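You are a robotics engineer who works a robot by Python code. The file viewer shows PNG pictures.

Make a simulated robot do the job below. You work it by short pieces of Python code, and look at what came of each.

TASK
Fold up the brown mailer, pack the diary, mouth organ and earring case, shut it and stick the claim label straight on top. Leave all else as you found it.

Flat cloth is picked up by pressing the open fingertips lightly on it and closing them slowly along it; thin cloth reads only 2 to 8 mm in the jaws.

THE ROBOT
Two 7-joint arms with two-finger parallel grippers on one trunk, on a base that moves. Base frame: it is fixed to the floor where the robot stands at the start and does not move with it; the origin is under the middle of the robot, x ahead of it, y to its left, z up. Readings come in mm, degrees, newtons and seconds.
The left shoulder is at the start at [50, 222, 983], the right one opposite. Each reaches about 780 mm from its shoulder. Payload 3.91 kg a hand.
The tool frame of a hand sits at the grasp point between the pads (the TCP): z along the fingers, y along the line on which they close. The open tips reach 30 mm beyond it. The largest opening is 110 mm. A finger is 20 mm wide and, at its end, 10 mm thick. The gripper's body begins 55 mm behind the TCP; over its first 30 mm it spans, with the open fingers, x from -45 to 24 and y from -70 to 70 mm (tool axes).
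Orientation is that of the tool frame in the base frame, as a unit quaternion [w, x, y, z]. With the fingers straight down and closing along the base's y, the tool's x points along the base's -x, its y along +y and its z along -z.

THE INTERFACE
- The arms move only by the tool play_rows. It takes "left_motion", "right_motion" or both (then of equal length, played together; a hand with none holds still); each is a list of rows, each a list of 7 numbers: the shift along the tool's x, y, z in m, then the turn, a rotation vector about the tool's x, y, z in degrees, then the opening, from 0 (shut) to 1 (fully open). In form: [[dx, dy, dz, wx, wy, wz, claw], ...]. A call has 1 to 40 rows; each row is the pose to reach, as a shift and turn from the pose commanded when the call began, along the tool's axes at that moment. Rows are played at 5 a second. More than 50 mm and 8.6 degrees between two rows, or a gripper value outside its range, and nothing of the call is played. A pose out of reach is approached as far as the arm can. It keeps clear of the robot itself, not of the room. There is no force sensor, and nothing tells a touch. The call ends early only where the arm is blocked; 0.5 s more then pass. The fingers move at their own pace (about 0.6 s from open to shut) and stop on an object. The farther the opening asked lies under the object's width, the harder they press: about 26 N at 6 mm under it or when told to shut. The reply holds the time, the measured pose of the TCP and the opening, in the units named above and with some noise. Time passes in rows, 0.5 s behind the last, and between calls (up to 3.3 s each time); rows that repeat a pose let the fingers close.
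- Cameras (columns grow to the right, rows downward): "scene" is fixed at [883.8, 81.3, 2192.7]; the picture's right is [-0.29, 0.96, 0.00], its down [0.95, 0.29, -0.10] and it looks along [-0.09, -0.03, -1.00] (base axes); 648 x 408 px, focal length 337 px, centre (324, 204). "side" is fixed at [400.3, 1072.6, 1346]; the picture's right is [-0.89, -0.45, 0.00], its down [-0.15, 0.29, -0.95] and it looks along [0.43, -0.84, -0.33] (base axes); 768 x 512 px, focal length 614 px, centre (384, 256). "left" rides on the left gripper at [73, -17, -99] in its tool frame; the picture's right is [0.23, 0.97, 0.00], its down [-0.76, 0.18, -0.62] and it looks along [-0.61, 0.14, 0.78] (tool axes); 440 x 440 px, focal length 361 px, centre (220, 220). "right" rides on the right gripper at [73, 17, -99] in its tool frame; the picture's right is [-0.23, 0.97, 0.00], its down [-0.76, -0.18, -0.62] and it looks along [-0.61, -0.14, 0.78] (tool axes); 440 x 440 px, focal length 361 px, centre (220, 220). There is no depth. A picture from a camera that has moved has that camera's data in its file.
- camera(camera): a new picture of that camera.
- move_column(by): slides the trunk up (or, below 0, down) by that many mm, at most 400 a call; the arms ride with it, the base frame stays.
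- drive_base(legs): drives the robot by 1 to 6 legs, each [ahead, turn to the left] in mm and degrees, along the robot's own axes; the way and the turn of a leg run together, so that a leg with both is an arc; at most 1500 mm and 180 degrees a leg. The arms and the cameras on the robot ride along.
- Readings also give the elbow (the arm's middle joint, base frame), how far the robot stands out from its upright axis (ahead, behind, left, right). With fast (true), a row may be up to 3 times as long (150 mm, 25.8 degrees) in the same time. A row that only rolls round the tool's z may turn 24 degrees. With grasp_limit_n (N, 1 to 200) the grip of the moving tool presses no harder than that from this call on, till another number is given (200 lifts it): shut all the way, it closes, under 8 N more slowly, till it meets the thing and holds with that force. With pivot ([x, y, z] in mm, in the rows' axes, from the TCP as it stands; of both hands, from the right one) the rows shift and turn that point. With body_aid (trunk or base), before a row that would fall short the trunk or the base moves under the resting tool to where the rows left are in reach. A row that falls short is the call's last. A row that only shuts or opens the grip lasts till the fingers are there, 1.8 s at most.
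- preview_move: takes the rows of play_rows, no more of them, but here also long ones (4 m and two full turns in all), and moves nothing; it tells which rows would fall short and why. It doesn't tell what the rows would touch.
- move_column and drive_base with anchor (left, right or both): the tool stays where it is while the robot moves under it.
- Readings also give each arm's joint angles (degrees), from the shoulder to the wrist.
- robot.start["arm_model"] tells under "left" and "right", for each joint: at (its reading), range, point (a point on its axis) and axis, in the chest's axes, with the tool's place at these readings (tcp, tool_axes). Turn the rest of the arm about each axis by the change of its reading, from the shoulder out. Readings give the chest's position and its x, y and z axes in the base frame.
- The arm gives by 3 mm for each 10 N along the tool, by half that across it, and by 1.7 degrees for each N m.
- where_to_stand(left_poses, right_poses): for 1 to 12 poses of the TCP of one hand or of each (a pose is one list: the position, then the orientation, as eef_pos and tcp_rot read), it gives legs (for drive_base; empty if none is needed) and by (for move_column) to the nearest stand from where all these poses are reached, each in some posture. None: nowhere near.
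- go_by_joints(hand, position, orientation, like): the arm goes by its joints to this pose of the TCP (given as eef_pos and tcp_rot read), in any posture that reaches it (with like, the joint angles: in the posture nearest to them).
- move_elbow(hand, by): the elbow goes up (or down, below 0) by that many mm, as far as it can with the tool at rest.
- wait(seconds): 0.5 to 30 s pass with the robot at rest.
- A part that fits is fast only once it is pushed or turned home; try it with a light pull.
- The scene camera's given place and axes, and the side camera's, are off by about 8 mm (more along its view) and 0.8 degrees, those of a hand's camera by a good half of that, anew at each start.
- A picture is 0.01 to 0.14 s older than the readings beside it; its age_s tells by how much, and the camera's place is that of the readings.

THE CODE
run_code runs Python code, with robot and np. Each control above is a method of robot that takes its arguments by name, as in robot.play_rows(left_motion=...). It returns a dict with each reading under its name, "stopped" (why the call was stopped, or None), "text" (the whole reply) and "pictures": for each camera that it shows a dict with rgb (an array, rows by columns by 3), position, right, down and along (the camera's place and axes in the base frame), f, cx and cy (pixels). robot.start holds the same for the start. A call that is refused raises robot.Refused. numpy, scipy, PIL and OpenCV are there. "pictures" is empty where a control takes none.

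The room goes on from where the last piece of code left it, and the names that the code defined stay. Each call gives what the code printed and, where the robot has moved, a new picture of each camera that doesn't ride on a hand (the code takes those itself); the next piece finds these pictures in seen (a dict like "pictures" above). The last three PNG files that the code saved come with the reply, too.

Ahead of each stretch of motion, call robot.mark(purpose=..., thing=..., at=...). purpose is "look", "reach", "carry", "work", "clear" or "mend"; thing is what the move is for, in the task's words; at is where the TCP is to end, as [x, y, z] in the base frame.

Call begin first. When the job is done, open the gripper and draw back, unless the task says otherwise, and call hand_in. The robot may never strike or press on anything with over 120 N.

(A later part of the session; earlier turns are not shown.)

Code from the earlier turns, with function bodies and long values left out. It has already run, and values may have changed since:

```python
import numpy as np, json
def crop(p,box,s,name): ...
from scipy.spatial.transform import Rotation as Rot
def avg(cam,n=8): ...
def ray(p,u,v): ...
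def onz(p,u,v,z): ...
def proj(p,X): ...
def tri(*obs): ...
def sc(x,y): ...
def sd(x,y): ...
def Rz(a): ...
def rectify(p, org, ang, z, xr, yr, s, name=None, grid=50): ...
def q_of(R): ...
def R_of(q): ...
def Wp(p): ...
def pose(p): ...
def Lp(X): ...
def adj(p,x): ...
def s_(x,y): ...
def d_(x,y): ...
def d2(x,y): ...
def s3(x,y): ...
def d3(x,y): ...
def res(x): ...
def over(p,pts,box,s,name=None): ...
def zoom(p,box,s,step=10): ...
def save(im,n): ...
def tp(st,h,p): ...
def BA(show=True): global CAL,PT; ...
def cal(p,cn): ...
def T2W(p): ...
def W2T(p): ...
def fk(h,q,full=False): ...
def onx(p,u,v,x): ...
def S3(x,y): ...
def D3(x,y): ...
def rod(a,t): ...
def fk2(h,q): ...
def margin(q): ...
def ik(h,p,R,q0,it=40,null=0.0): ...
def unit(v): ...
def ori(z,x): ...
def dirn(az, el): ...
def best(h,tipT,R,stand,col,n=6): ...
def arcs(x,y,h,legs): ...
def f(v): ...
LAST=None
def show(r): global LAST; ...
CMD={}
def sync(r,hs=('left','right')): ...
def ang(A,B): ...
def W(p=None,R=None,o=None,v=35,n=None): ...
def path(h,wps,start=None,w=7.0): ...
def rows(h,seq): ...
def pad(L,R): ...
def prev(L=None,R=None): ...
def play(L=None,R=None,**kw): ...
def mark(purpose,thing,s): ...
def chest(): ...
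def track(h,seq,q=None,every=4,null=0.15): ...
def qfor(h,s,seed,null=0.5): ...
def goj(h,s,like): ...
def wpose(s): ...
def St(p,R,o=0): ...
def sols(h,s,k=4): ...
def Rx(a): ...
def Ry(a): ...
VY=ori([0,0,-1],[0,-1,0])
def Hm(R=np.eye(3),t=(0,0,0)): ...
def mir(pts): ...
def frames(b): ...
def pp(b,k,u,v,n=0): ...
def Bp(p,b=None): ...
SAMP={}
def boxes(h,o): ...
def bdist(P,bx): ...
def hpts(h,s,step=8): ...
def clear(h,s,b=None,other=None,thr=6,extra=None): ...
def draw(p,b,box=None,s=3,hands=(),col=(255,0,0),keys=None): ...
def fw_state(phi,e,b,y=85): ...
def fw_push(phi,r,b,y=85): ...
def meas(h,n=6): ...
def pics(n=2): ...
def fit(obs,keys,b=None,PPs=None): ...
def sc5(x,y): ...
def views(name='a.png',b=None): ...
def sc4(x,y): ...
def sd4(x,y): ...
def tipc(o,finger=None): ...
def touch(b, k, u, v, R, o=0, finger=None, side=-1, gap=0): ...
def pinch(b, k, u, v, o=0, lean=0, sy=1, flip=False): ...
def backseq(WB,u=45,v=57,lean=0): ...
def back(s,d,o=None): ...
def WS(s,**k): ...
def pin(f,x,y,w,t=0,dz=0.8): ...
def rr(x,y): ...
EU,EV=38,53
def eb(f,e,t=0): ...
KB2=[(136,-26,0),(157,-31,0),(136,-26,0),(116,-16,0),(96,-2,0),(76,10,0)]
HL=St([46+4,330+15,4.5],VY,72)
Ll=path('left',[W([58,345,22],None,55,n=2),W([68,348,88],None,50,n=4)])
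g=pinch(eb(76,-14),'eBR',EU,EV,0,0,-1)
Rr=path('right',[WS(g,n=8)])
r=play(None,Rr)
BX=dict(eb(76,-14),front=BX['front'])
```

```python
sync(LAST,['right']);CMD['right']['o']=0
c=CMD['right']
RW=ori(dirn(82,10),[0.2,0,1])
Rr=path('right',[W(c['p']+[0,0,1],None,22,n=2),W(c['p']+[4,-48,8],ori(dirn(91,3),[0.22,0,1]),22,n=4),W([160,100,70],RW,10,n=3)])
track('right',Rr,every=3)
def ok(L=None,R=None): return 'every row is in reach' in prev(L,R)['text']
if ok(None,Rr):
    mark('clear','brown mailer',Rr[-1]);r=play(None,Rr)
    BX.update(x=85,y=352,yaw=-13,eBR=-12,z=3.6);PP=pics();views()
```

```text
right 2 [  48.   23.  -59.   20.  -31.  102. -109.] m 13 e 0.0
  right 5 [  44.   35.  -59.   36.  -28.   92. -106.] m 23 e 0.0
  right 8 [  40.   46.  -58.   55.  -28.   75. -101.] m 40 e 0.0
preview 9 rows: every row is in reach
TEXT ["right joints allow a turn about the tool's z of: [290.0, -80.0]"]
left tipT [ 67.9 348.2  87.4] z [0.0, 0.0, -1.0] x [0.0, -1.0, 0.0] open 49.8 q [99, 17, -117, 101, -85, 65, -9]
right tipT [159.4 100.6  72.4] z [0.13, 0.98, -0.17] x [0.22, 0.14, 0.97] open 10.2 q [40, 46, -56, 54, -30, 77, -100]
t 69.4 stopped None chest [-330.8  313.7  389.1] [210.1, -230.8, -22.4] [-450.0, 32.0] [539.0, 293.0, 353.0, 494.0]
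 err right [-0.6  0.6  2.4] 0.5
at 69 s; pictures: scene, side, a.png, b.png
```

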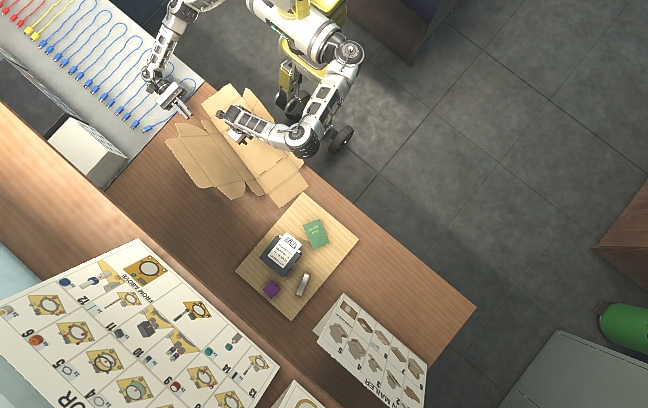

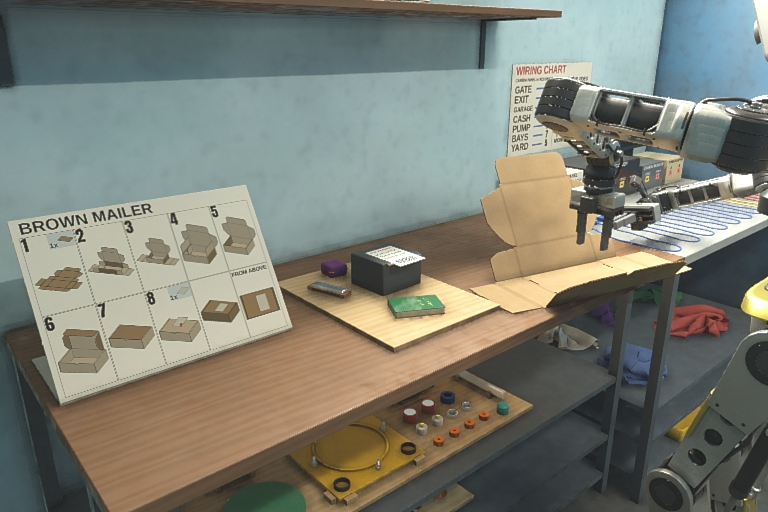

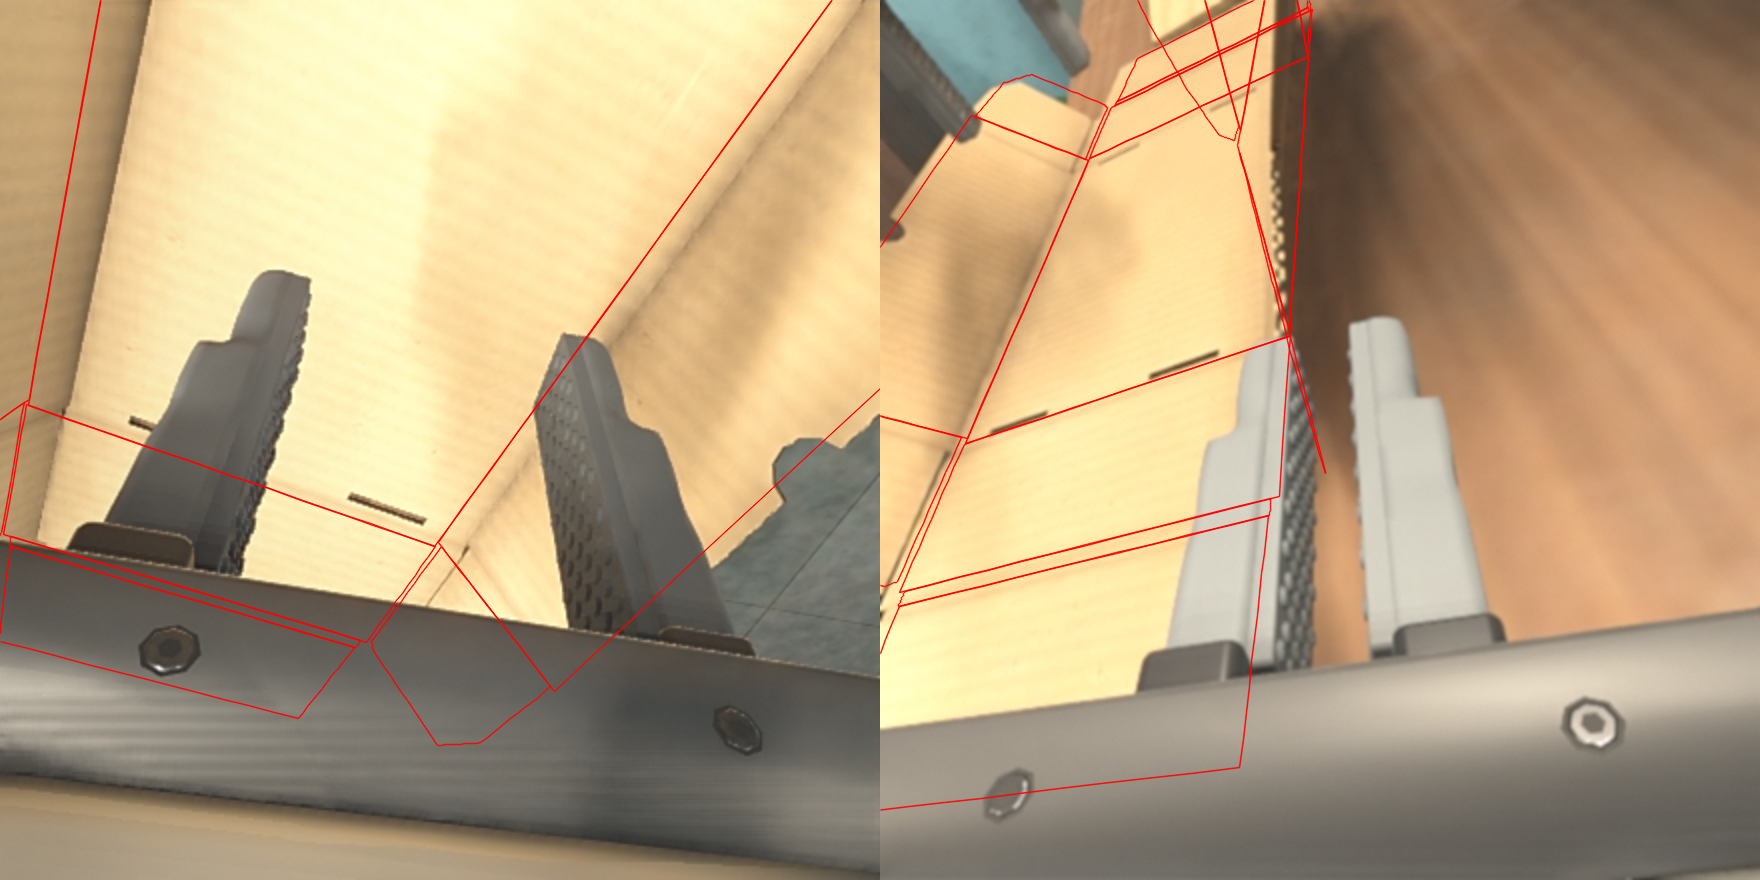

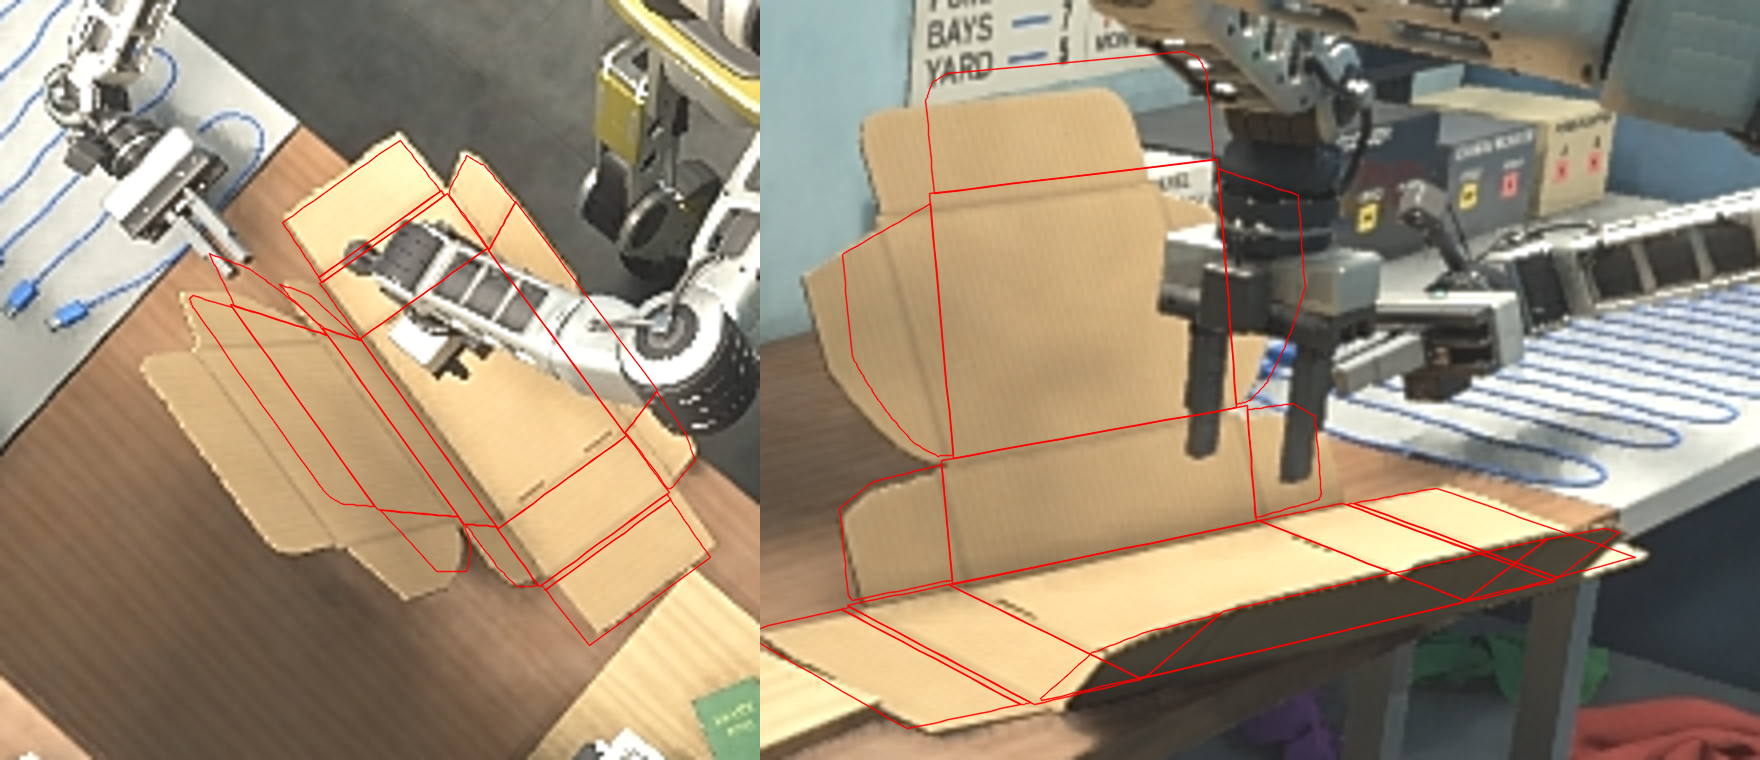

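```python
BX=fit([('right','base',-60.5,-120,*rr(992,432)),('right','base',-27,-120,*rr(1047,413)),('right','base',27,-120,*rr(1150,377)),('right','base',60.5,-120,*rr(1218,353)),('left','base',60.5,120,130/2,420/2),('left','base',-27,120,349/2,496/2),('left','base',-60.5,120,425/2,521/2),('side','front',75,0,*sd4(1397,568)),('left','front',75,-12,786/2,502/2) if False else ('right','front',75,-123.5,*rr(946,137)),('scene','inR',73.5,-76.5,*sc4(400,131)),('scene','inL',73.5,76.5,*sc4(716,544)),('side','wL',67,-130,*sd4(804,277)),('scene','wL',67,-130,*sc4(405,600)),('scene','wR',67,130,*sc4(181,293)),('side','eBL',77,-58,*sd4(841,507)),('scene','eFL',77,58,*sc4(697,451)),('scene','eBR',77,58,*sc4(279,283))],['x','y','yaw','front','back','lid','eBR'],dict(BX,front=46,back=60))
views()
```

```text
{'x': 74.5, 'y': 349.7, 'yaw': -12.0, 'front': 49.4, 'back': 62.1, 'lid': -3.6, 'eBR': -8.1} res [-1.3  0.5 -0.  -0.   0.4 -0.1  1.3 -0.3 -1.1 -0.1  0.4  0.1  0.5  0.4  3.9  1.4  2.6 -3.8  0.1  0.5  0.5  0.1 -0.4 -0.4  0.2 -0.  -0.9 -0.7  0.8  2.1  0.8
 -0.7  0.2  0.1]
at 69 s; pictures: a.png, b.png
```

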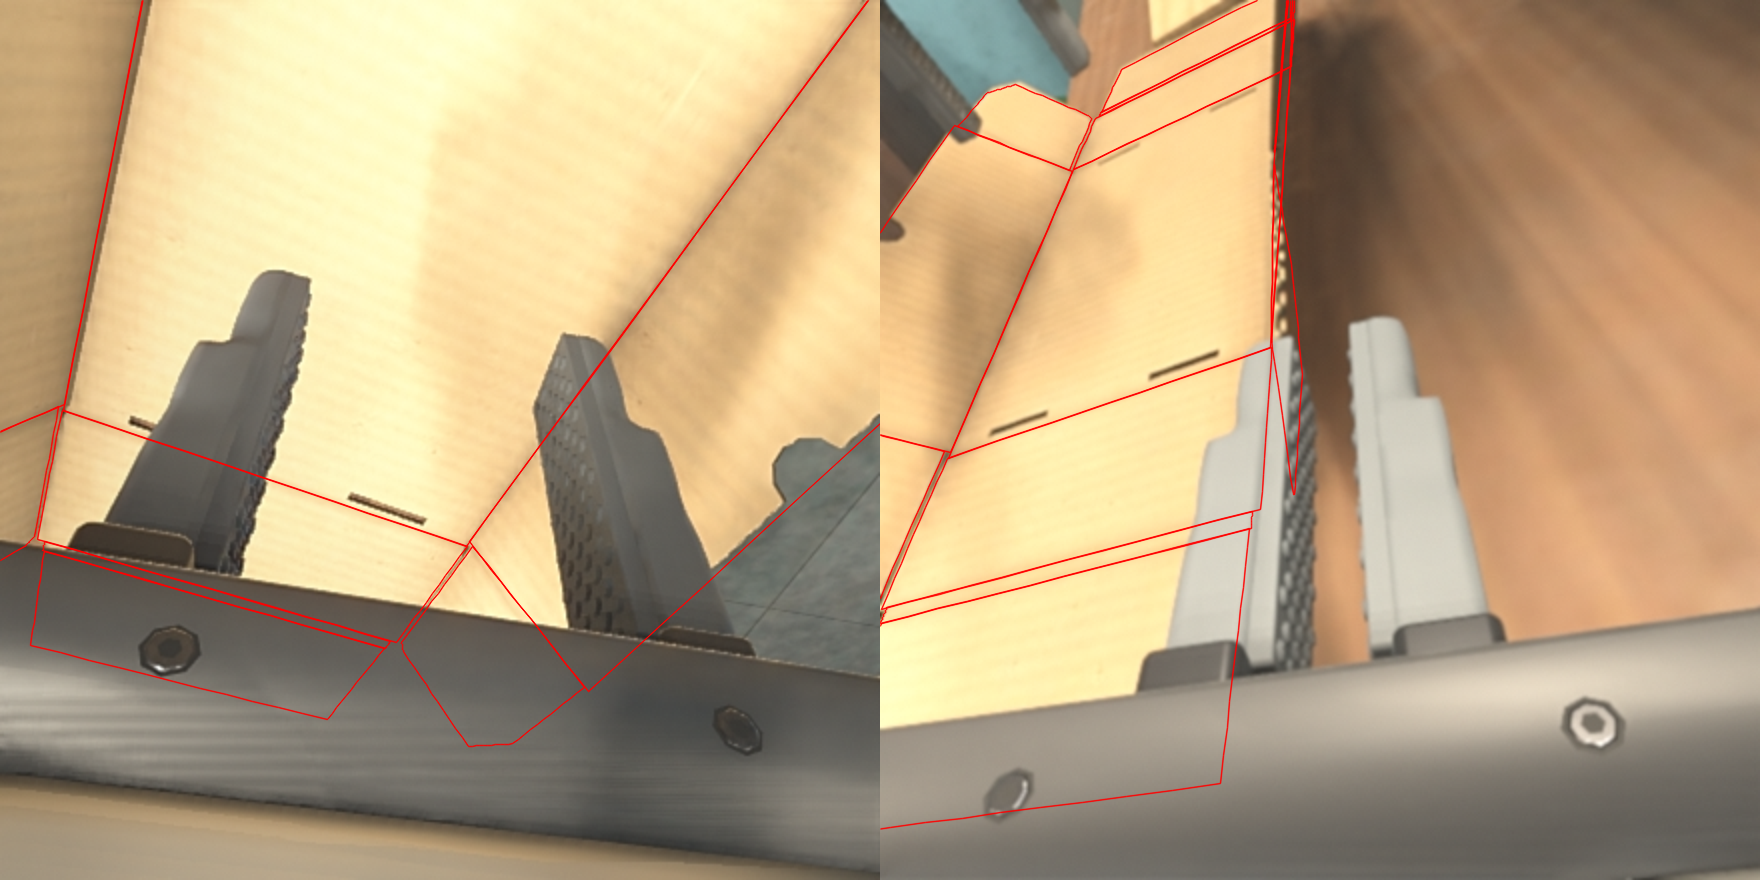

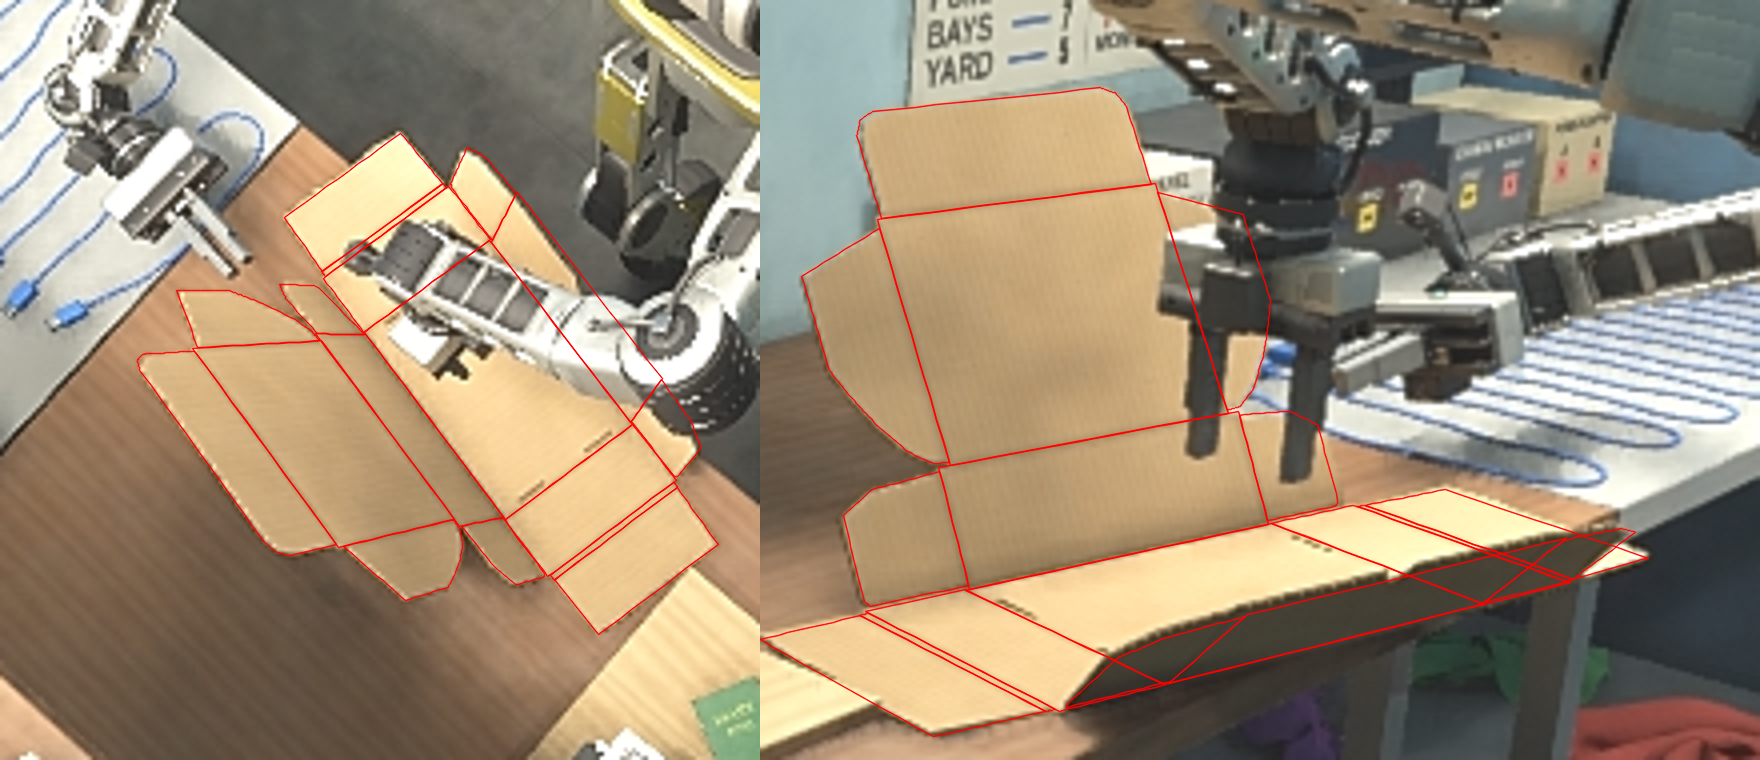

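```python
BX['front']=50.5
q0=np.array(LAST['left_joint angles'])
for f in(55,65):
  for v in(-80,-30,40):
    for lean in(-45,-30,0,15):
        s=pinch(dict(BX,front=f),'front',46,v,40,lean,-1)
        out=[]
        for ss in(back(s,45),s):
            q,e=qfor('left',ss,q0,0.3);out.append(f'{q.round(0)} m{margin(q):.0f} e{e:.0f}')
        print(f,v,lean,*out)
```

```text
55 -80 -45 [ 141.   96. -147.  134. -164.  -25.   57.] m0 e505 [  90.   67. -144.  122. -143.   -8.  -30.] m3 e0
55 -80 -30 [  52.   85.  -96.  139. -140.   22.  -39.] m5 e0 [  30.   74.  -75.  133. -144.   27.  -39.] m11 e0
55 -80 0 [  79.   49. -127.  144. -164.   85.   14.] m0 e84 [  70.   48. -121.  142. -164.   79.   10.] m0 e49
55 -80 15 [  92.   13. -135.  144. -144.   99.   46.] m0 e11 [  85.   21. -135.  138. -154.   95.   35.] m6 e0
55 -30 -45 [  93.   71. -144.  131. -127.   -2.  -46.] m3 e0 [  52.   68. -101.  126. -120.   10.  -58.] m18 e0
55 -30 -30 [  26.   74.  -71.  143. -151.   35.  -31.] m1 e0 [  14.   62.  -59.  136. -150.   41.  -40.] m8 e0
55 -30 0 [  88.   24. -132.  144. -159.   91.   35.] m0 e45 [  81.   27. -131.  140. -164.   85.   29.] m0 e1
55 -30 15 [  94.   -1. -131.  140. -133.   98.   52.] m4 e0 [  86.    7. -133.  133. -143.   97.   42.] m11 e0
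55 40 -45 [  29.   66.  -76.  135. -135.   24.  -47.] m9 e0 [  21.   54.  -69.  129. -138.   29.  -50.] m15 e0
55 40 -30 [  12.   53.  -59.  144. -159.   56.  -34.] m0 e4 [   9.   44.  -58.  136. -160.   56.  -40.] m4 e0
55 40 0 [  90.    1. -127.  141. -145.   93.   48.] m3 e0 [  84.    6. -129.  133. -152.   89.   40.] m11 e0
55 40 15 [  91.  -13. -123.  129. -124.  100.   51.] m10 e0 [  84.   -7. -127.  124. -134.   98.   44.] m16 e0
65 -80 -45 [  64.   81. -101.  123.  -60.   28. -106.] m21 e0 [ 103.   59. -147.  121. -158.  -10.    1.] m0 e83
65 -80 -30 [  67.   80. -101.  136. -113.   32.  -51.] m8 e0 [  61.   71. -100.  131. -125.   31.  -41.] m13 e0
65 -80 0 [  79.   50. -112.  144. -145.   81.    3.] m0 e33 [  72.   49. -111.  139. -151.   77.    0.] m5 e0
65 -80 15 [  94.   22. -125.  142. -132.   91.   28.] m2 e0 [  85.   28. -124.  135. -141.   90.   20.] m9 e0
65 -30 -45 [ 112.   60. -147.  131. -151.   -5.   -4.] m0 e134 [  73.   64. -118.  124.  -97.   12.  -64.] m20 e0
65 -30 -30 [  63.   71.  -99.  140. -130.   38.  -30.] m4 e0 [  54.   62.  -94.  133. -138.   39.  -27.] m11 e0
65 -30 0 [  86.   32. -117.  144. -141.   83.   19.] m0 e6 [  78.   33. -117.  137. -147.   80.   13.] m7 e0
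65 -30 15 [  96.    8. -123.  136. -123.   90.   36.] m8 e0 [  87.   13. -124.  131. -133.   90.   29.] m13 e0
65 40 -45 [  60.   63. -101.  133. -121.   23.  -40.] m11 e0 [  50.   54.  -93.  127. -129.   27.  -36.] m17 e0
65 40 -30 [  55.   55.  -92.  141. -144.   52.  -15.] m3 e0 [  47.   47.  -89.  133. -148.   52.  -17.] m11 e0
65 40 0 [  92.   11. -118.  137. -132.   83.   33.] m7 e0 [  83.   13. -119.  130. -140.   82.   26.] m14 e0
65 40 15 [  94.   -6. -117.  126. -116.   92.   38.] m17 e0 [  86.   -1. -121.  122. -125.   92.   33.] m22 e0
at 69 s; pictures: none, as the robot has not moved
```

```python
CMD['right']['p']=CMD['right']['p']+[-0.5,0.5,1.5]
def RB(b): return frames(b)['base'][:3,:3]
def earst(b,sg,wx,xp,xs,a,z,roll=10,el=10):
    R=ori([0,-sg*np.cos(np.radians(el)),-np.sin(np.radians(el))],[wx*np.sin(np.radians(roll)),0,np.cos(np.radians(roll))])
    return St(Bp([wx*(xp+xs)/2,sg*(123.5+a),z-3.5],b),RB(b)@R,(xs-xp)*np.cos(np.radians(roll)))
EB=[(142,142,88,56,10),(140,140,50,50,10),(92,116,44,49,8),(67,119,26,49,6),(56,120,2,49,6),(54,114,-21,49,6),(62,99,-28,50,8),(86,93,-28,50,10)]
EF=[(152,152,88,44,15),(148,148,50,39,15),(100,126,42,42,12),(68,136,24,46,8),(58,138,2,48,6),(55,128,-21,49,6),(60,98,-28,50,6),(84,90,-28,50,5)]
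def pen(h,s,b,k):
    P=(SAMP[k]@frames(b)[k].T)[:,:3];Q=(P-s['p'])@s['R']+[0,0,30]
    return min(bdist(Q,x).min() for n,x in boxes(h,s['o']).items() if n[:3] in('tip','fin'))
def simear(h,seq,b,ek,wk,other=None):
    b=dict(b)
    for s in seq:
        while b[wk]<95 and pen(h,s,b,wk)<0.3: b[wk]+=1
        while b[ek]<178 and pen(h,s,b,ek)<0.3: b[ek]+=1
        print(s['p'],round(s['o']),wk,round(b[wk]),ek,round(b[ek]),' '.join(a for a in clear(h,s,b,other,thr=9).split() if not(a[:3] in('tip','fin') and (ek in a or wk in a))))
HL=St(Bp([8,15,0]),RB(BX)@VY,72)
Rr=path('right',[WS(earst(BX,-1,1,*k),v=18) for k in EB])
simear('right',Rr,BX,'eBR','back',HL);track('right',Rr)
```

```text
[164.9 104.5  62.4] 5 back 62 eBR -8 
[169.2 113.2  56.1] 0 back 62 eBR -8 
[173.1 131.9  52.2] 0 back 62 eBR -8 
[175.2 150.8  50.1] 0 back 62 eBR -8 
[159.7 157.9  49.4] 12 back 62 eBR 7 
[141.3 164.2  49.1] 24 back 62 eBR 7 
[136.3 173.4  49.1] 38 back 62 eBR 7 
[134.3 184.1  49.1] 52 back 62 eBR 7 
[134.3 196.1  49.1] 58 back 62 eBR 7 
[134.4 208.6  49.1] 64 back 62 eBR 7 
[134.8 221.   49.1] 62 back 62 eBR 7 body/eBR:-2 motor/eBR:1
[135.3 231.9  49.1] 60 back 62 eBR 7 body/eBR:-13 motor/eBR:-8
[133.3 239.5  50.1] 37 back 74 eBR 7 body/eBR:-20 motor/eBR:-10
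[142.1 237.6  50.1] 7 back 79 eBR 7 body/eBR:-19 motor/eBR:-10
  right 3 [  38.   42.  -56.   58.  -30.   65. -101.] m 50 e 0.0
  right 7 [  30.   46.  -55.   74.  -30.   55. -104.] m 60 e 0.0
  right 11 [  31.   42.  -58.   77.  -33.   48. -102.] m 65 e 0.0
  right 13 [ 33.  41. -59.  76. -32.  48. -98.] m 64 e 0.0
at 69 s; pictures: none, as the robot has not moved
```

```python
def lerp(a,b,t): return dict(p=a['p']*(1-t)+b['p']*t,R=a['R']@Rot.from_rotvec(t*Rot.from_matrix(a['R'].T@b['R']).as_rotvec()).as_matrix(),o=a['o']*(1-t)+b['o']*t)
def simear(h,seq,b,ek,wk,other=None,start=None,lim=178):
    b=dict(b);pv=start or CMD[h]
    for s in seq:
        for t in np.linspace(0,1,11)[1:]:
            ss=lerp(pv,s,t)
            while wk and b[wk]<88 and pen(h,ss,b,wk)<0.6: b[wk]+=0.7
            while b[ek]<lim and pen(h,ss,b,ek)<0.8: b[ek]+=1
        pv=s
        print(s['p'],round(s['o']),wk,round(b[wk or 'back']),ek,round(b[ek]),' '.join(a for a in clear(h,s,b,other,thr=9).split() if not(a[:3] in('tip','fin') and (ek in a or (wk or '#') in a))))
    return b
b1=simear('right',Rr,BX,'eBR','back',HL)
b1.update(back=62,eBR=82)
tr=[earst(BX,-1,1,58,108,-20,52,8),earst(BX,-1,1,50,112,30,60,4),earst(BX,-1,-1,0,30,88,62,5),earst(BX,-1,-1,110,120,96,52,12)]
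Rr2=path('right',[WS(s,v=40) for s in tr]+[WS(earst(BX,-1,-1,*k),v=18) for k in EF],Rr[-1])
simear('right',Rr2,b1,'eFR','front',HL,Rr[-1]);track('right',Rr2)
```

```text
[164.9 104.5  62.4] 5 back 62 eBR -8 
[169.2 113.2  56.1] 0 back 62 eBR -8 
[173.1 131.9  52.2] 0 back 62 eBR -8 
[175.2 150.8  50.1] 0 back 62 eBR -8 
[159.7 157.9  49.4] 12 back 62 eBR 8 
[141.3 164.2  49.1] 24 back 62 eBR 33 
[136.3 173.4  49.1] 38 back 62 eBR 48 
[134.3 184.1  49.1] 52 back 62 eBR 63 
[134.3 196.1  49.1] 58 back 62 eBR 78 
[134.4 208.6  49.1] 64 back 62 eBR 92 
[134.8 221.   49.1] 62 back 62 eBR 105 
[135.3 231.9  49.1] 60 back 62 eBR 116 
[133.3 239.5  50.1] 37 back 74 eBR 179 
[142.1 237.6  50.1] 7 back 79 eBR 179 
[134.1 231.1  52.1] 50 front 50 eFR 0 tip+/back:-2 fin+/back:5 tip+/eBR:-3 tip-/eBR:0 fin+/eBR:4 fin-/eBR:-4 fin+/wR:8
[128.6 208.7  56.4] 56 front 50 eFR 0 tip+/back:2 tip+/eBR:2 tip-/eBR:-5
[121.7 182.7  60.1] 62 front 50 eFR 0 
[ 97.3 165.8  61.2] 51 front 50 eFR 0 
[ 56.1 151.8  61.8] 41 front 50 eFR 0 
[ 15.7 146.   62.1] 30 front 50 eFR 0 
[-20.4 148.1  60.3] 23 front 50 eFR 0 
[-55.7 153.1  56.3] 16 front 50 eFR 0 
[-83.8 159.   52.1] 10 front 50 eFR 0 
[-106.6  165.5   48. ] 5 front 50 eFR 0 
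[-118.3  174.6   44.1] 0 front 50 eFR 0 
[-114.6  195.3   40.8] 0 front 50 eFR 0 
[-106.4  210.9   39.1] 0 front 50 eFR 0 
[-88.9 211.2  40.2] 13 front 50 eFR 10 
[-70.5 211.4  42.1] 25 front 50 eFR 32 
[-62.  217.   44.2] 46 front 50 eFR 51 
[-56.  226.7  46.1] 67 front 50 eFR 69 
[-51.6 236.7  47.3] 73 front 50 eFR 81 
[-47.5 247.4  48.1] 80 front 50 eFR 91 
[-42.8 259.1  48.6] 76 front 50 eFR 104 
[-36.4 268.5  49.1] 73 front 50 eFR 114 
[-22.7 272.8  50.1] 38 front 75 eFR 178 
[-30.5 274.5  50.1] 6 front 83 eFR 178 
  right 3 [  23.   53.  -51.   84.  -29.   53. -109.] m 60 e 0.0
  right 7 [ -12.   70.  -38.  108.  -17.   45. -142.] m 30 e 0.0
  right 11 [ -26.   64.  -33.  115.  -25.   38. -151.] m 21 e 0.0
  right 15 [ -11.   59.  -39.  112.  -33.   37. -132.] m 32 e 0.0
  right 19 [  -2.   54.  -47.  112.  -40.   31. -120.] m 32 e 0.0
  right 22 [   3.   52.  -50.  111.  -42.   29. -115.] m 33 e 0.0
at 69 s; pictures: none, as the robot has not moved
```

```python
HL=St(Bp([10,15,0]),RB(BX)@VY,70)
def zz(s,z): return St([s['p'][0],s['p'][1],z],s['R'],s['o'])
Ll=path('left',[WS(zz(HL,16),n=4),WS(zz(HL,-2),n=3)])
EB=[(142,142,80,54,10),(140,140,50,50,10),(92,116,44,49,8),(67,119,26,49,6),(56,120,2,49,6),(54,114,-21,49,6),(62,101,-28,50,8),(76,96,-28,50,9),(86,93,-28,50,10)]
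Rr=path('right',[WS(earst(BX,-1,1,*k),v=16,n=(3 if i==0 else 4 if i==1 else 2 if i>5 else None)) for i,k in enumerate(EB)])
Rr.append(Rr[-1]);print(len(Rr),clear('left',HL,BX,thr=12))
if ok(Ll,Rr):
    mark('work','brown mailer',Rr[-1]);r=play(Ll,Rr)
    BX.update(back=80,eBR=172);PP=pics();views()
```

```text
23 tip+/base:0 tip-/base:0 tip+/table:4 tip-/table:4
preview 23 rows: every row is in reach
TEXT ["left joints allow a turn about the tool's z of: [140.0, -200.0]", "right joints allow a turn about the tool's z of: [320.0, -90.0]"]
left tipT [ 88.8 362.5   5.6] z [-0.0, 0.0, -1.0] x [-0.21, -0.98, -0.0] open 69.6 q [89, 14, -122, 90, -91, 58, -26]
right tipT [139.9 237.5  51.3] z [0.2, 0.97, -0.17] x [0.21, 0.13, 0.97] open 6.7 q [32, 40, -57, 75, -34, 49, -97]
t 74.0 stopped None chest [-332.2  313.1  390.2] [210.1, -230.8, -22.4] [-450.0, 32.0] [512.0, 293.0, 349.0, 474.0]
 err left [1.4 0.2 7.6] 0.2
 err right [-2.2 -0.1  1.2] 0.6
at 74 s; pictures: scene, side, a.png, b.png
```

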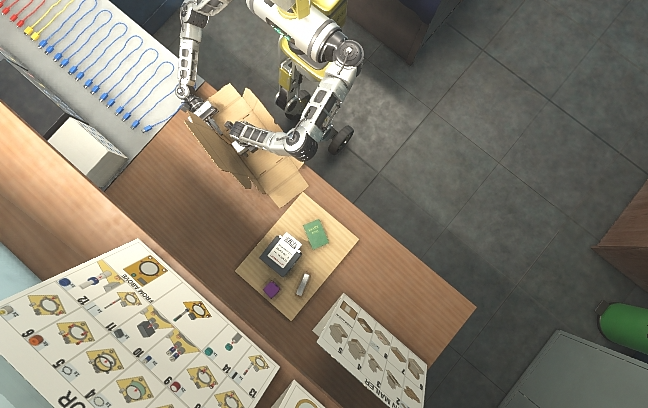

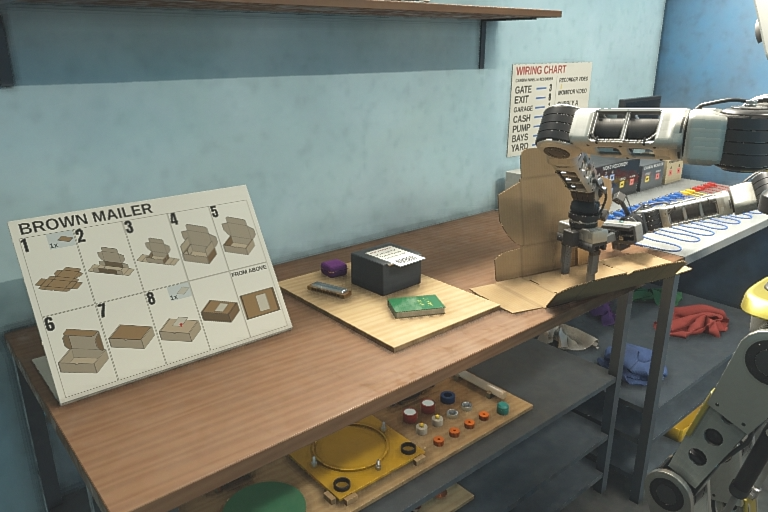

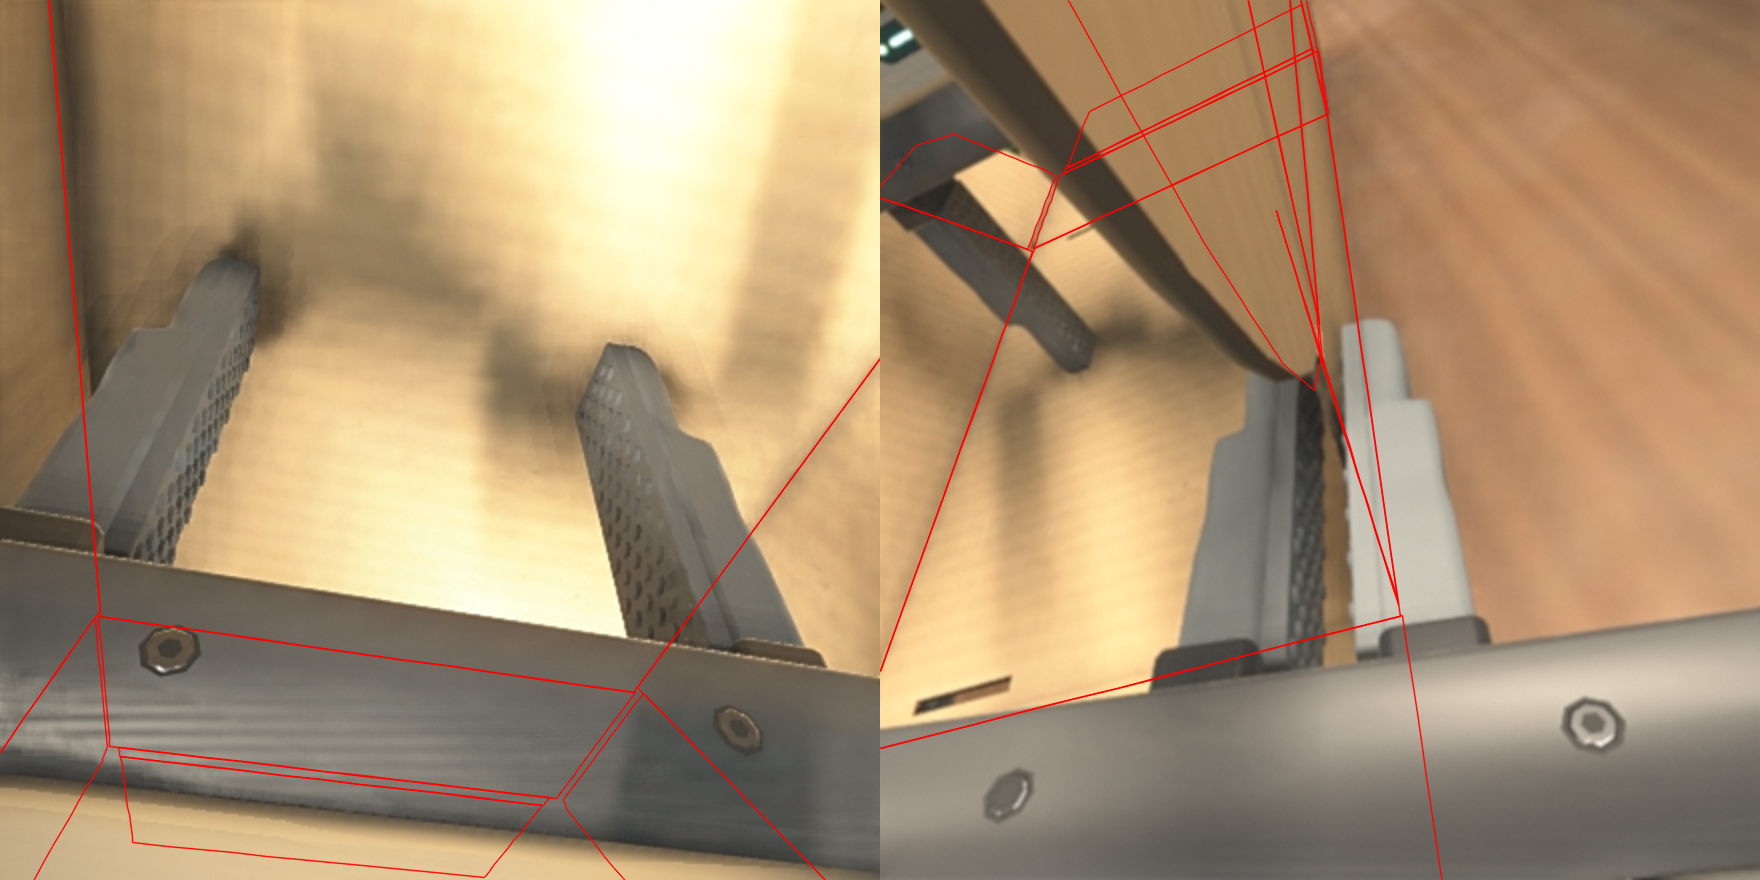

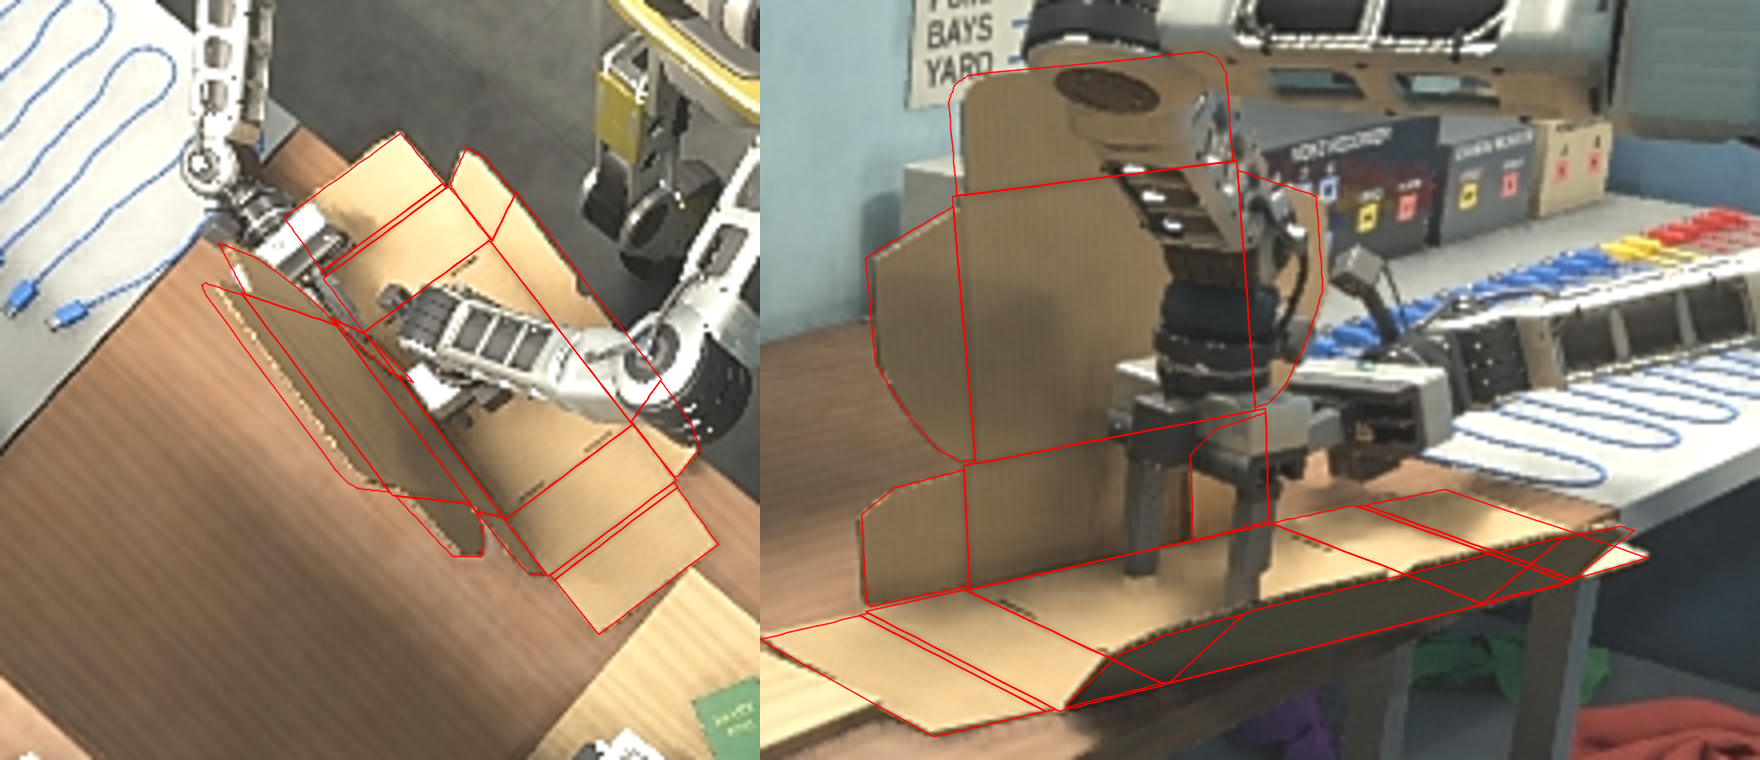

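```python
tr=[earst(BX,-1,1,60,106,-22,52,8),earst(BX,-1,1,52,118,32,58,4),earst(BX,-1,-1,0,30,88,62,5),earst(BX,-1,-1,115,122,94,52,12)]
EF=[(151,151,78,42,15),(148,148,50,39,15),(100,126,42,42,12),(68,136,24,46,8),(58,138,2,48,6),(55,128,-21,49,6),(60,102,-28,50,6),(74,93,-28,50,5),(84,90,-28,50,4)]
Rr=path('right',[WS(s,v=42,n=2 if i==0 else None) for i,s in enumerate(tr)]+[WS(earst(BX,-1,-1,*k),v=18,n=2 if i>5 else None) for i,k in enumerate(EF)])
Rr.append(dict(Rr[-1],o=0));print(len(Rr))
if ok(None,Rr):
    mark('work','brown mailer',Rr[-1]);r=play(None,Rr)
    BX.update(back=62,eBR=82,front=86,eFR=175);PP=pics();views()
```

```text
29
preview 29 rows: every row is in reach
TEXT ["right joints allow a turn about the tool's z of: [360.0, -80.0]"]
left tipT [ 89.3 362.5   5.6] z [-0.0, 0.0, -1.0] x [-0.21, -0.98, -0.0] open 69.4 q [90, 15, -122, 90, -91, 58, -26]
right tipT [-30.  271.7  51.3] z [0.22, 0.96, -0.17] x [-0.04, 0.18, 0.98] open 5.5 q [9, 55, -58, 111, -29, 26, -125]
t 80.4 stopped None chest [-331.9  313.4  390.2] [210.1, -230.8, -22.4] [-450.0, 32.0] [478.0, 293.0, 349.0, 528.0]
 err right [ 0.5 -2.7  1.2] 0.9
at 80 s; pictures: scene, side, a.png, b.png
```

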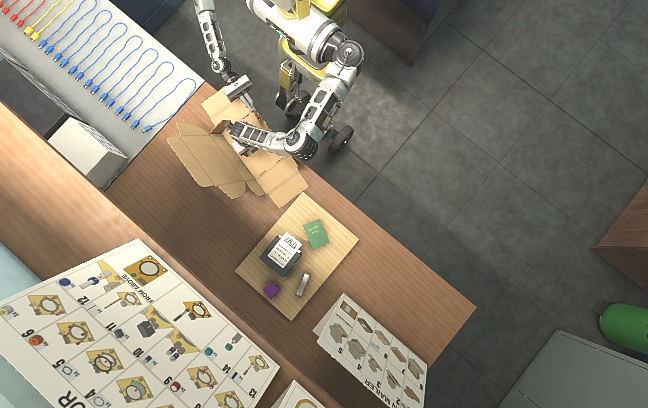

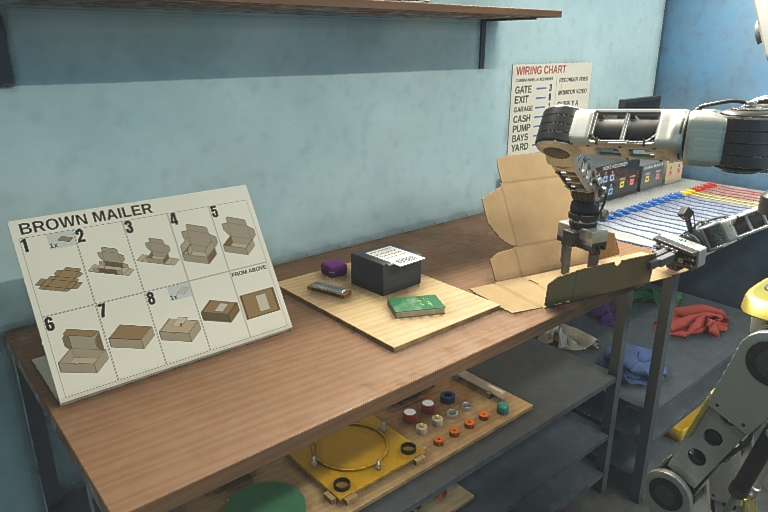

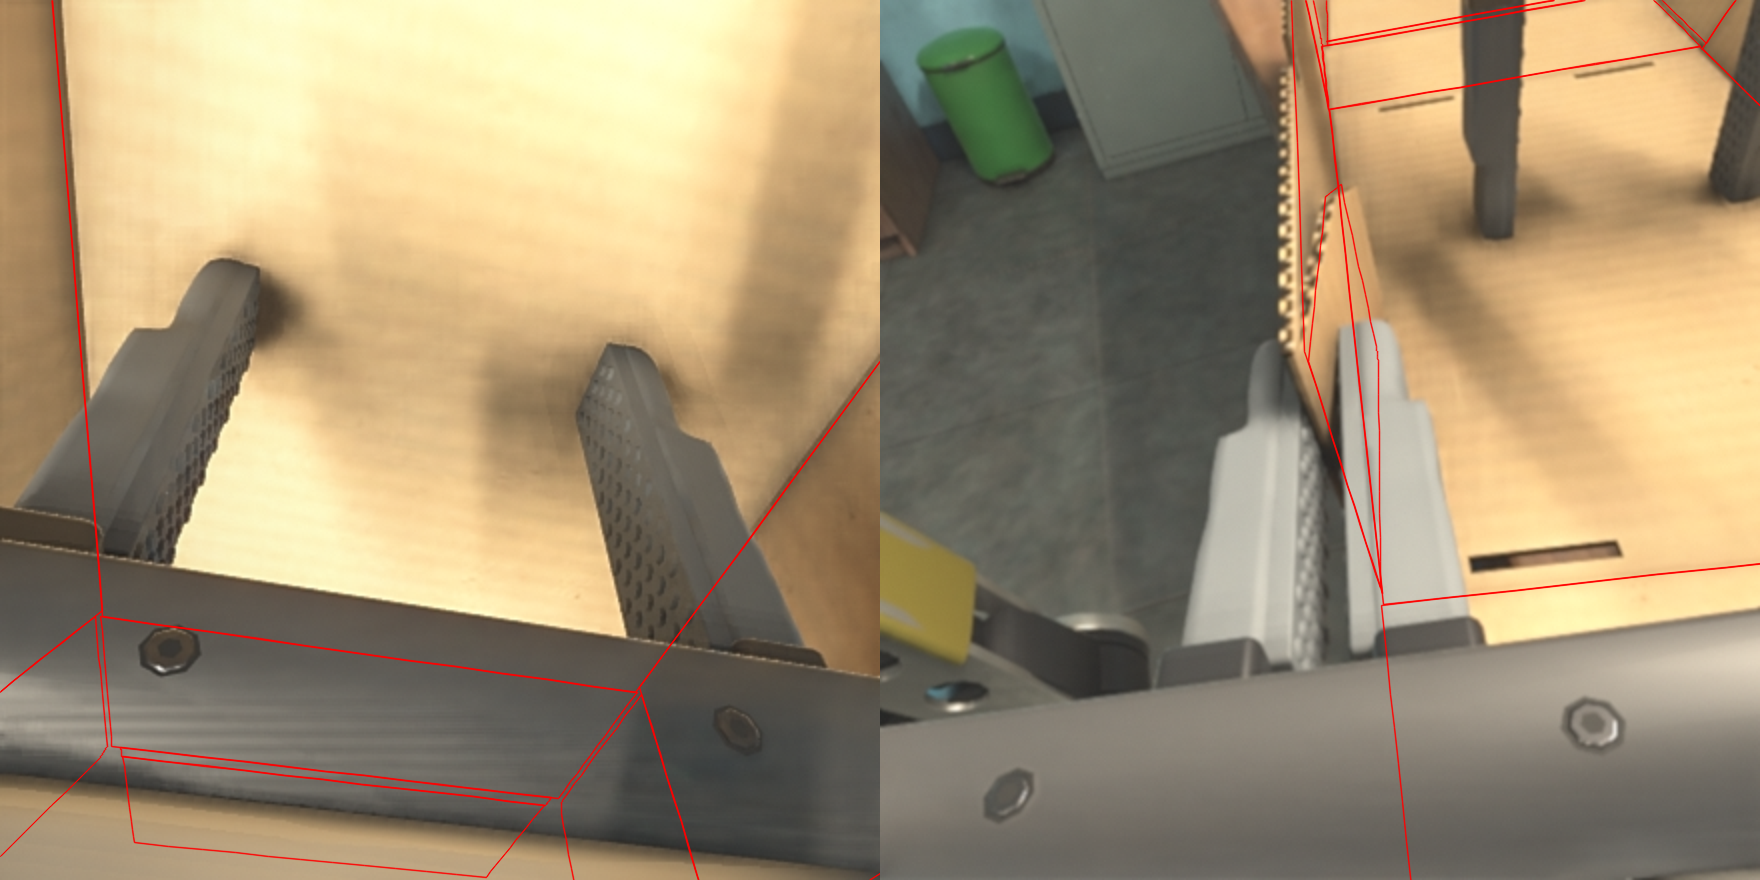

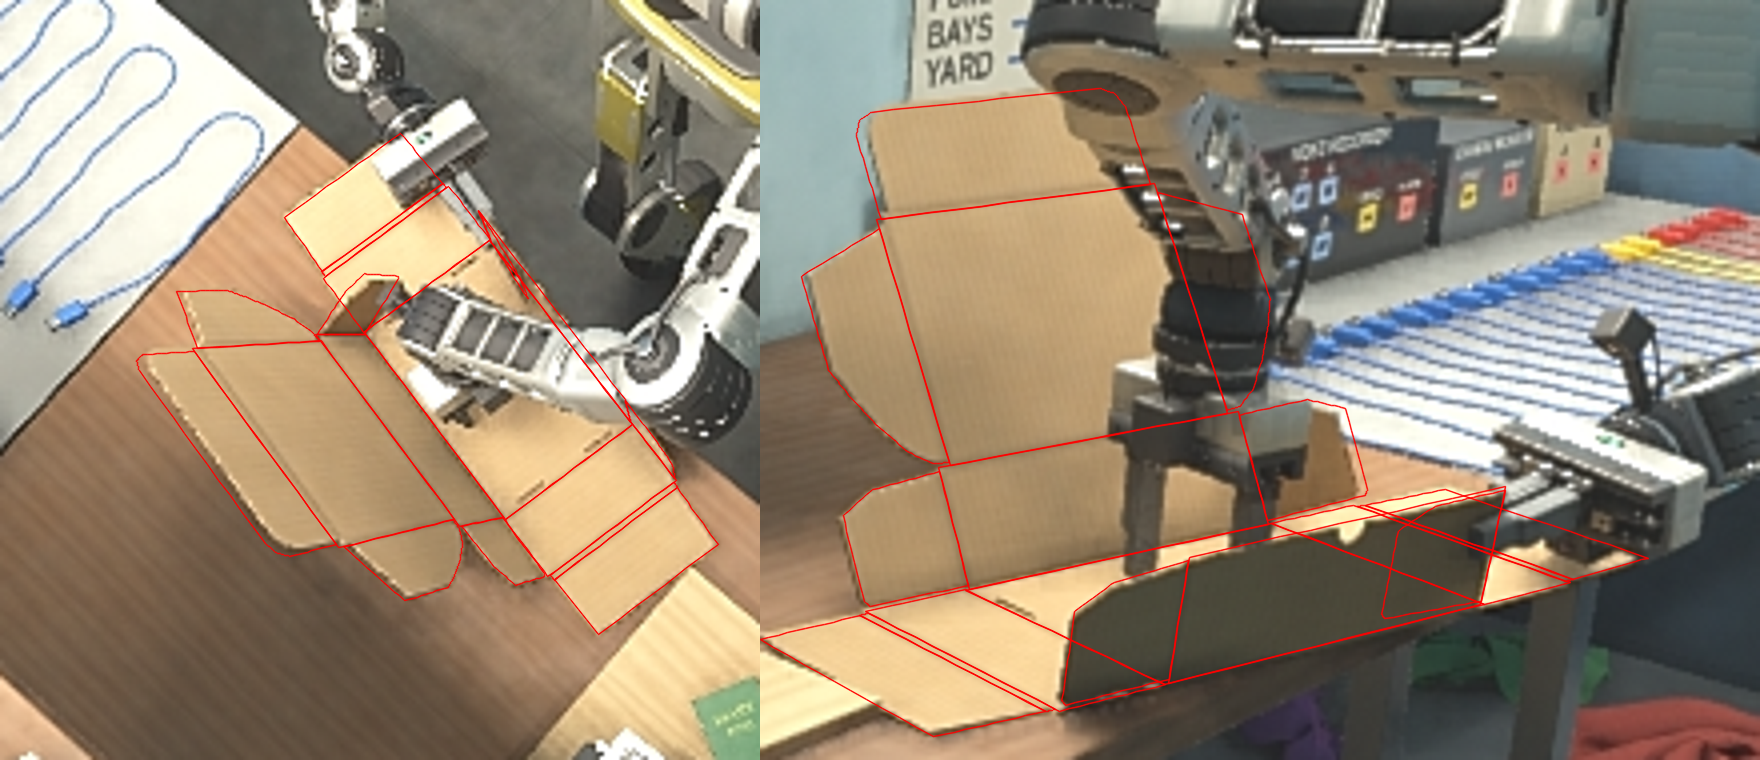

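```python
PP=pics(5)
save(np.hstack([zoom(PP['scene'],(195,105,245,145),18,5),zoom(PP['side'],(585,220,635,260),18,5)]),'a.png')
b=dict(BX,back=64,eBR=88)
save(np.hstack([draw(PP['scene'],b,(195,105,245,145),18,keys=['eBR','back']),draw(PP['side'],b,(585,220,635,260),18,keys=['eBR','back'])]),'b.png')
```

```text
at 80 s; pictures: a.png, b.png
```

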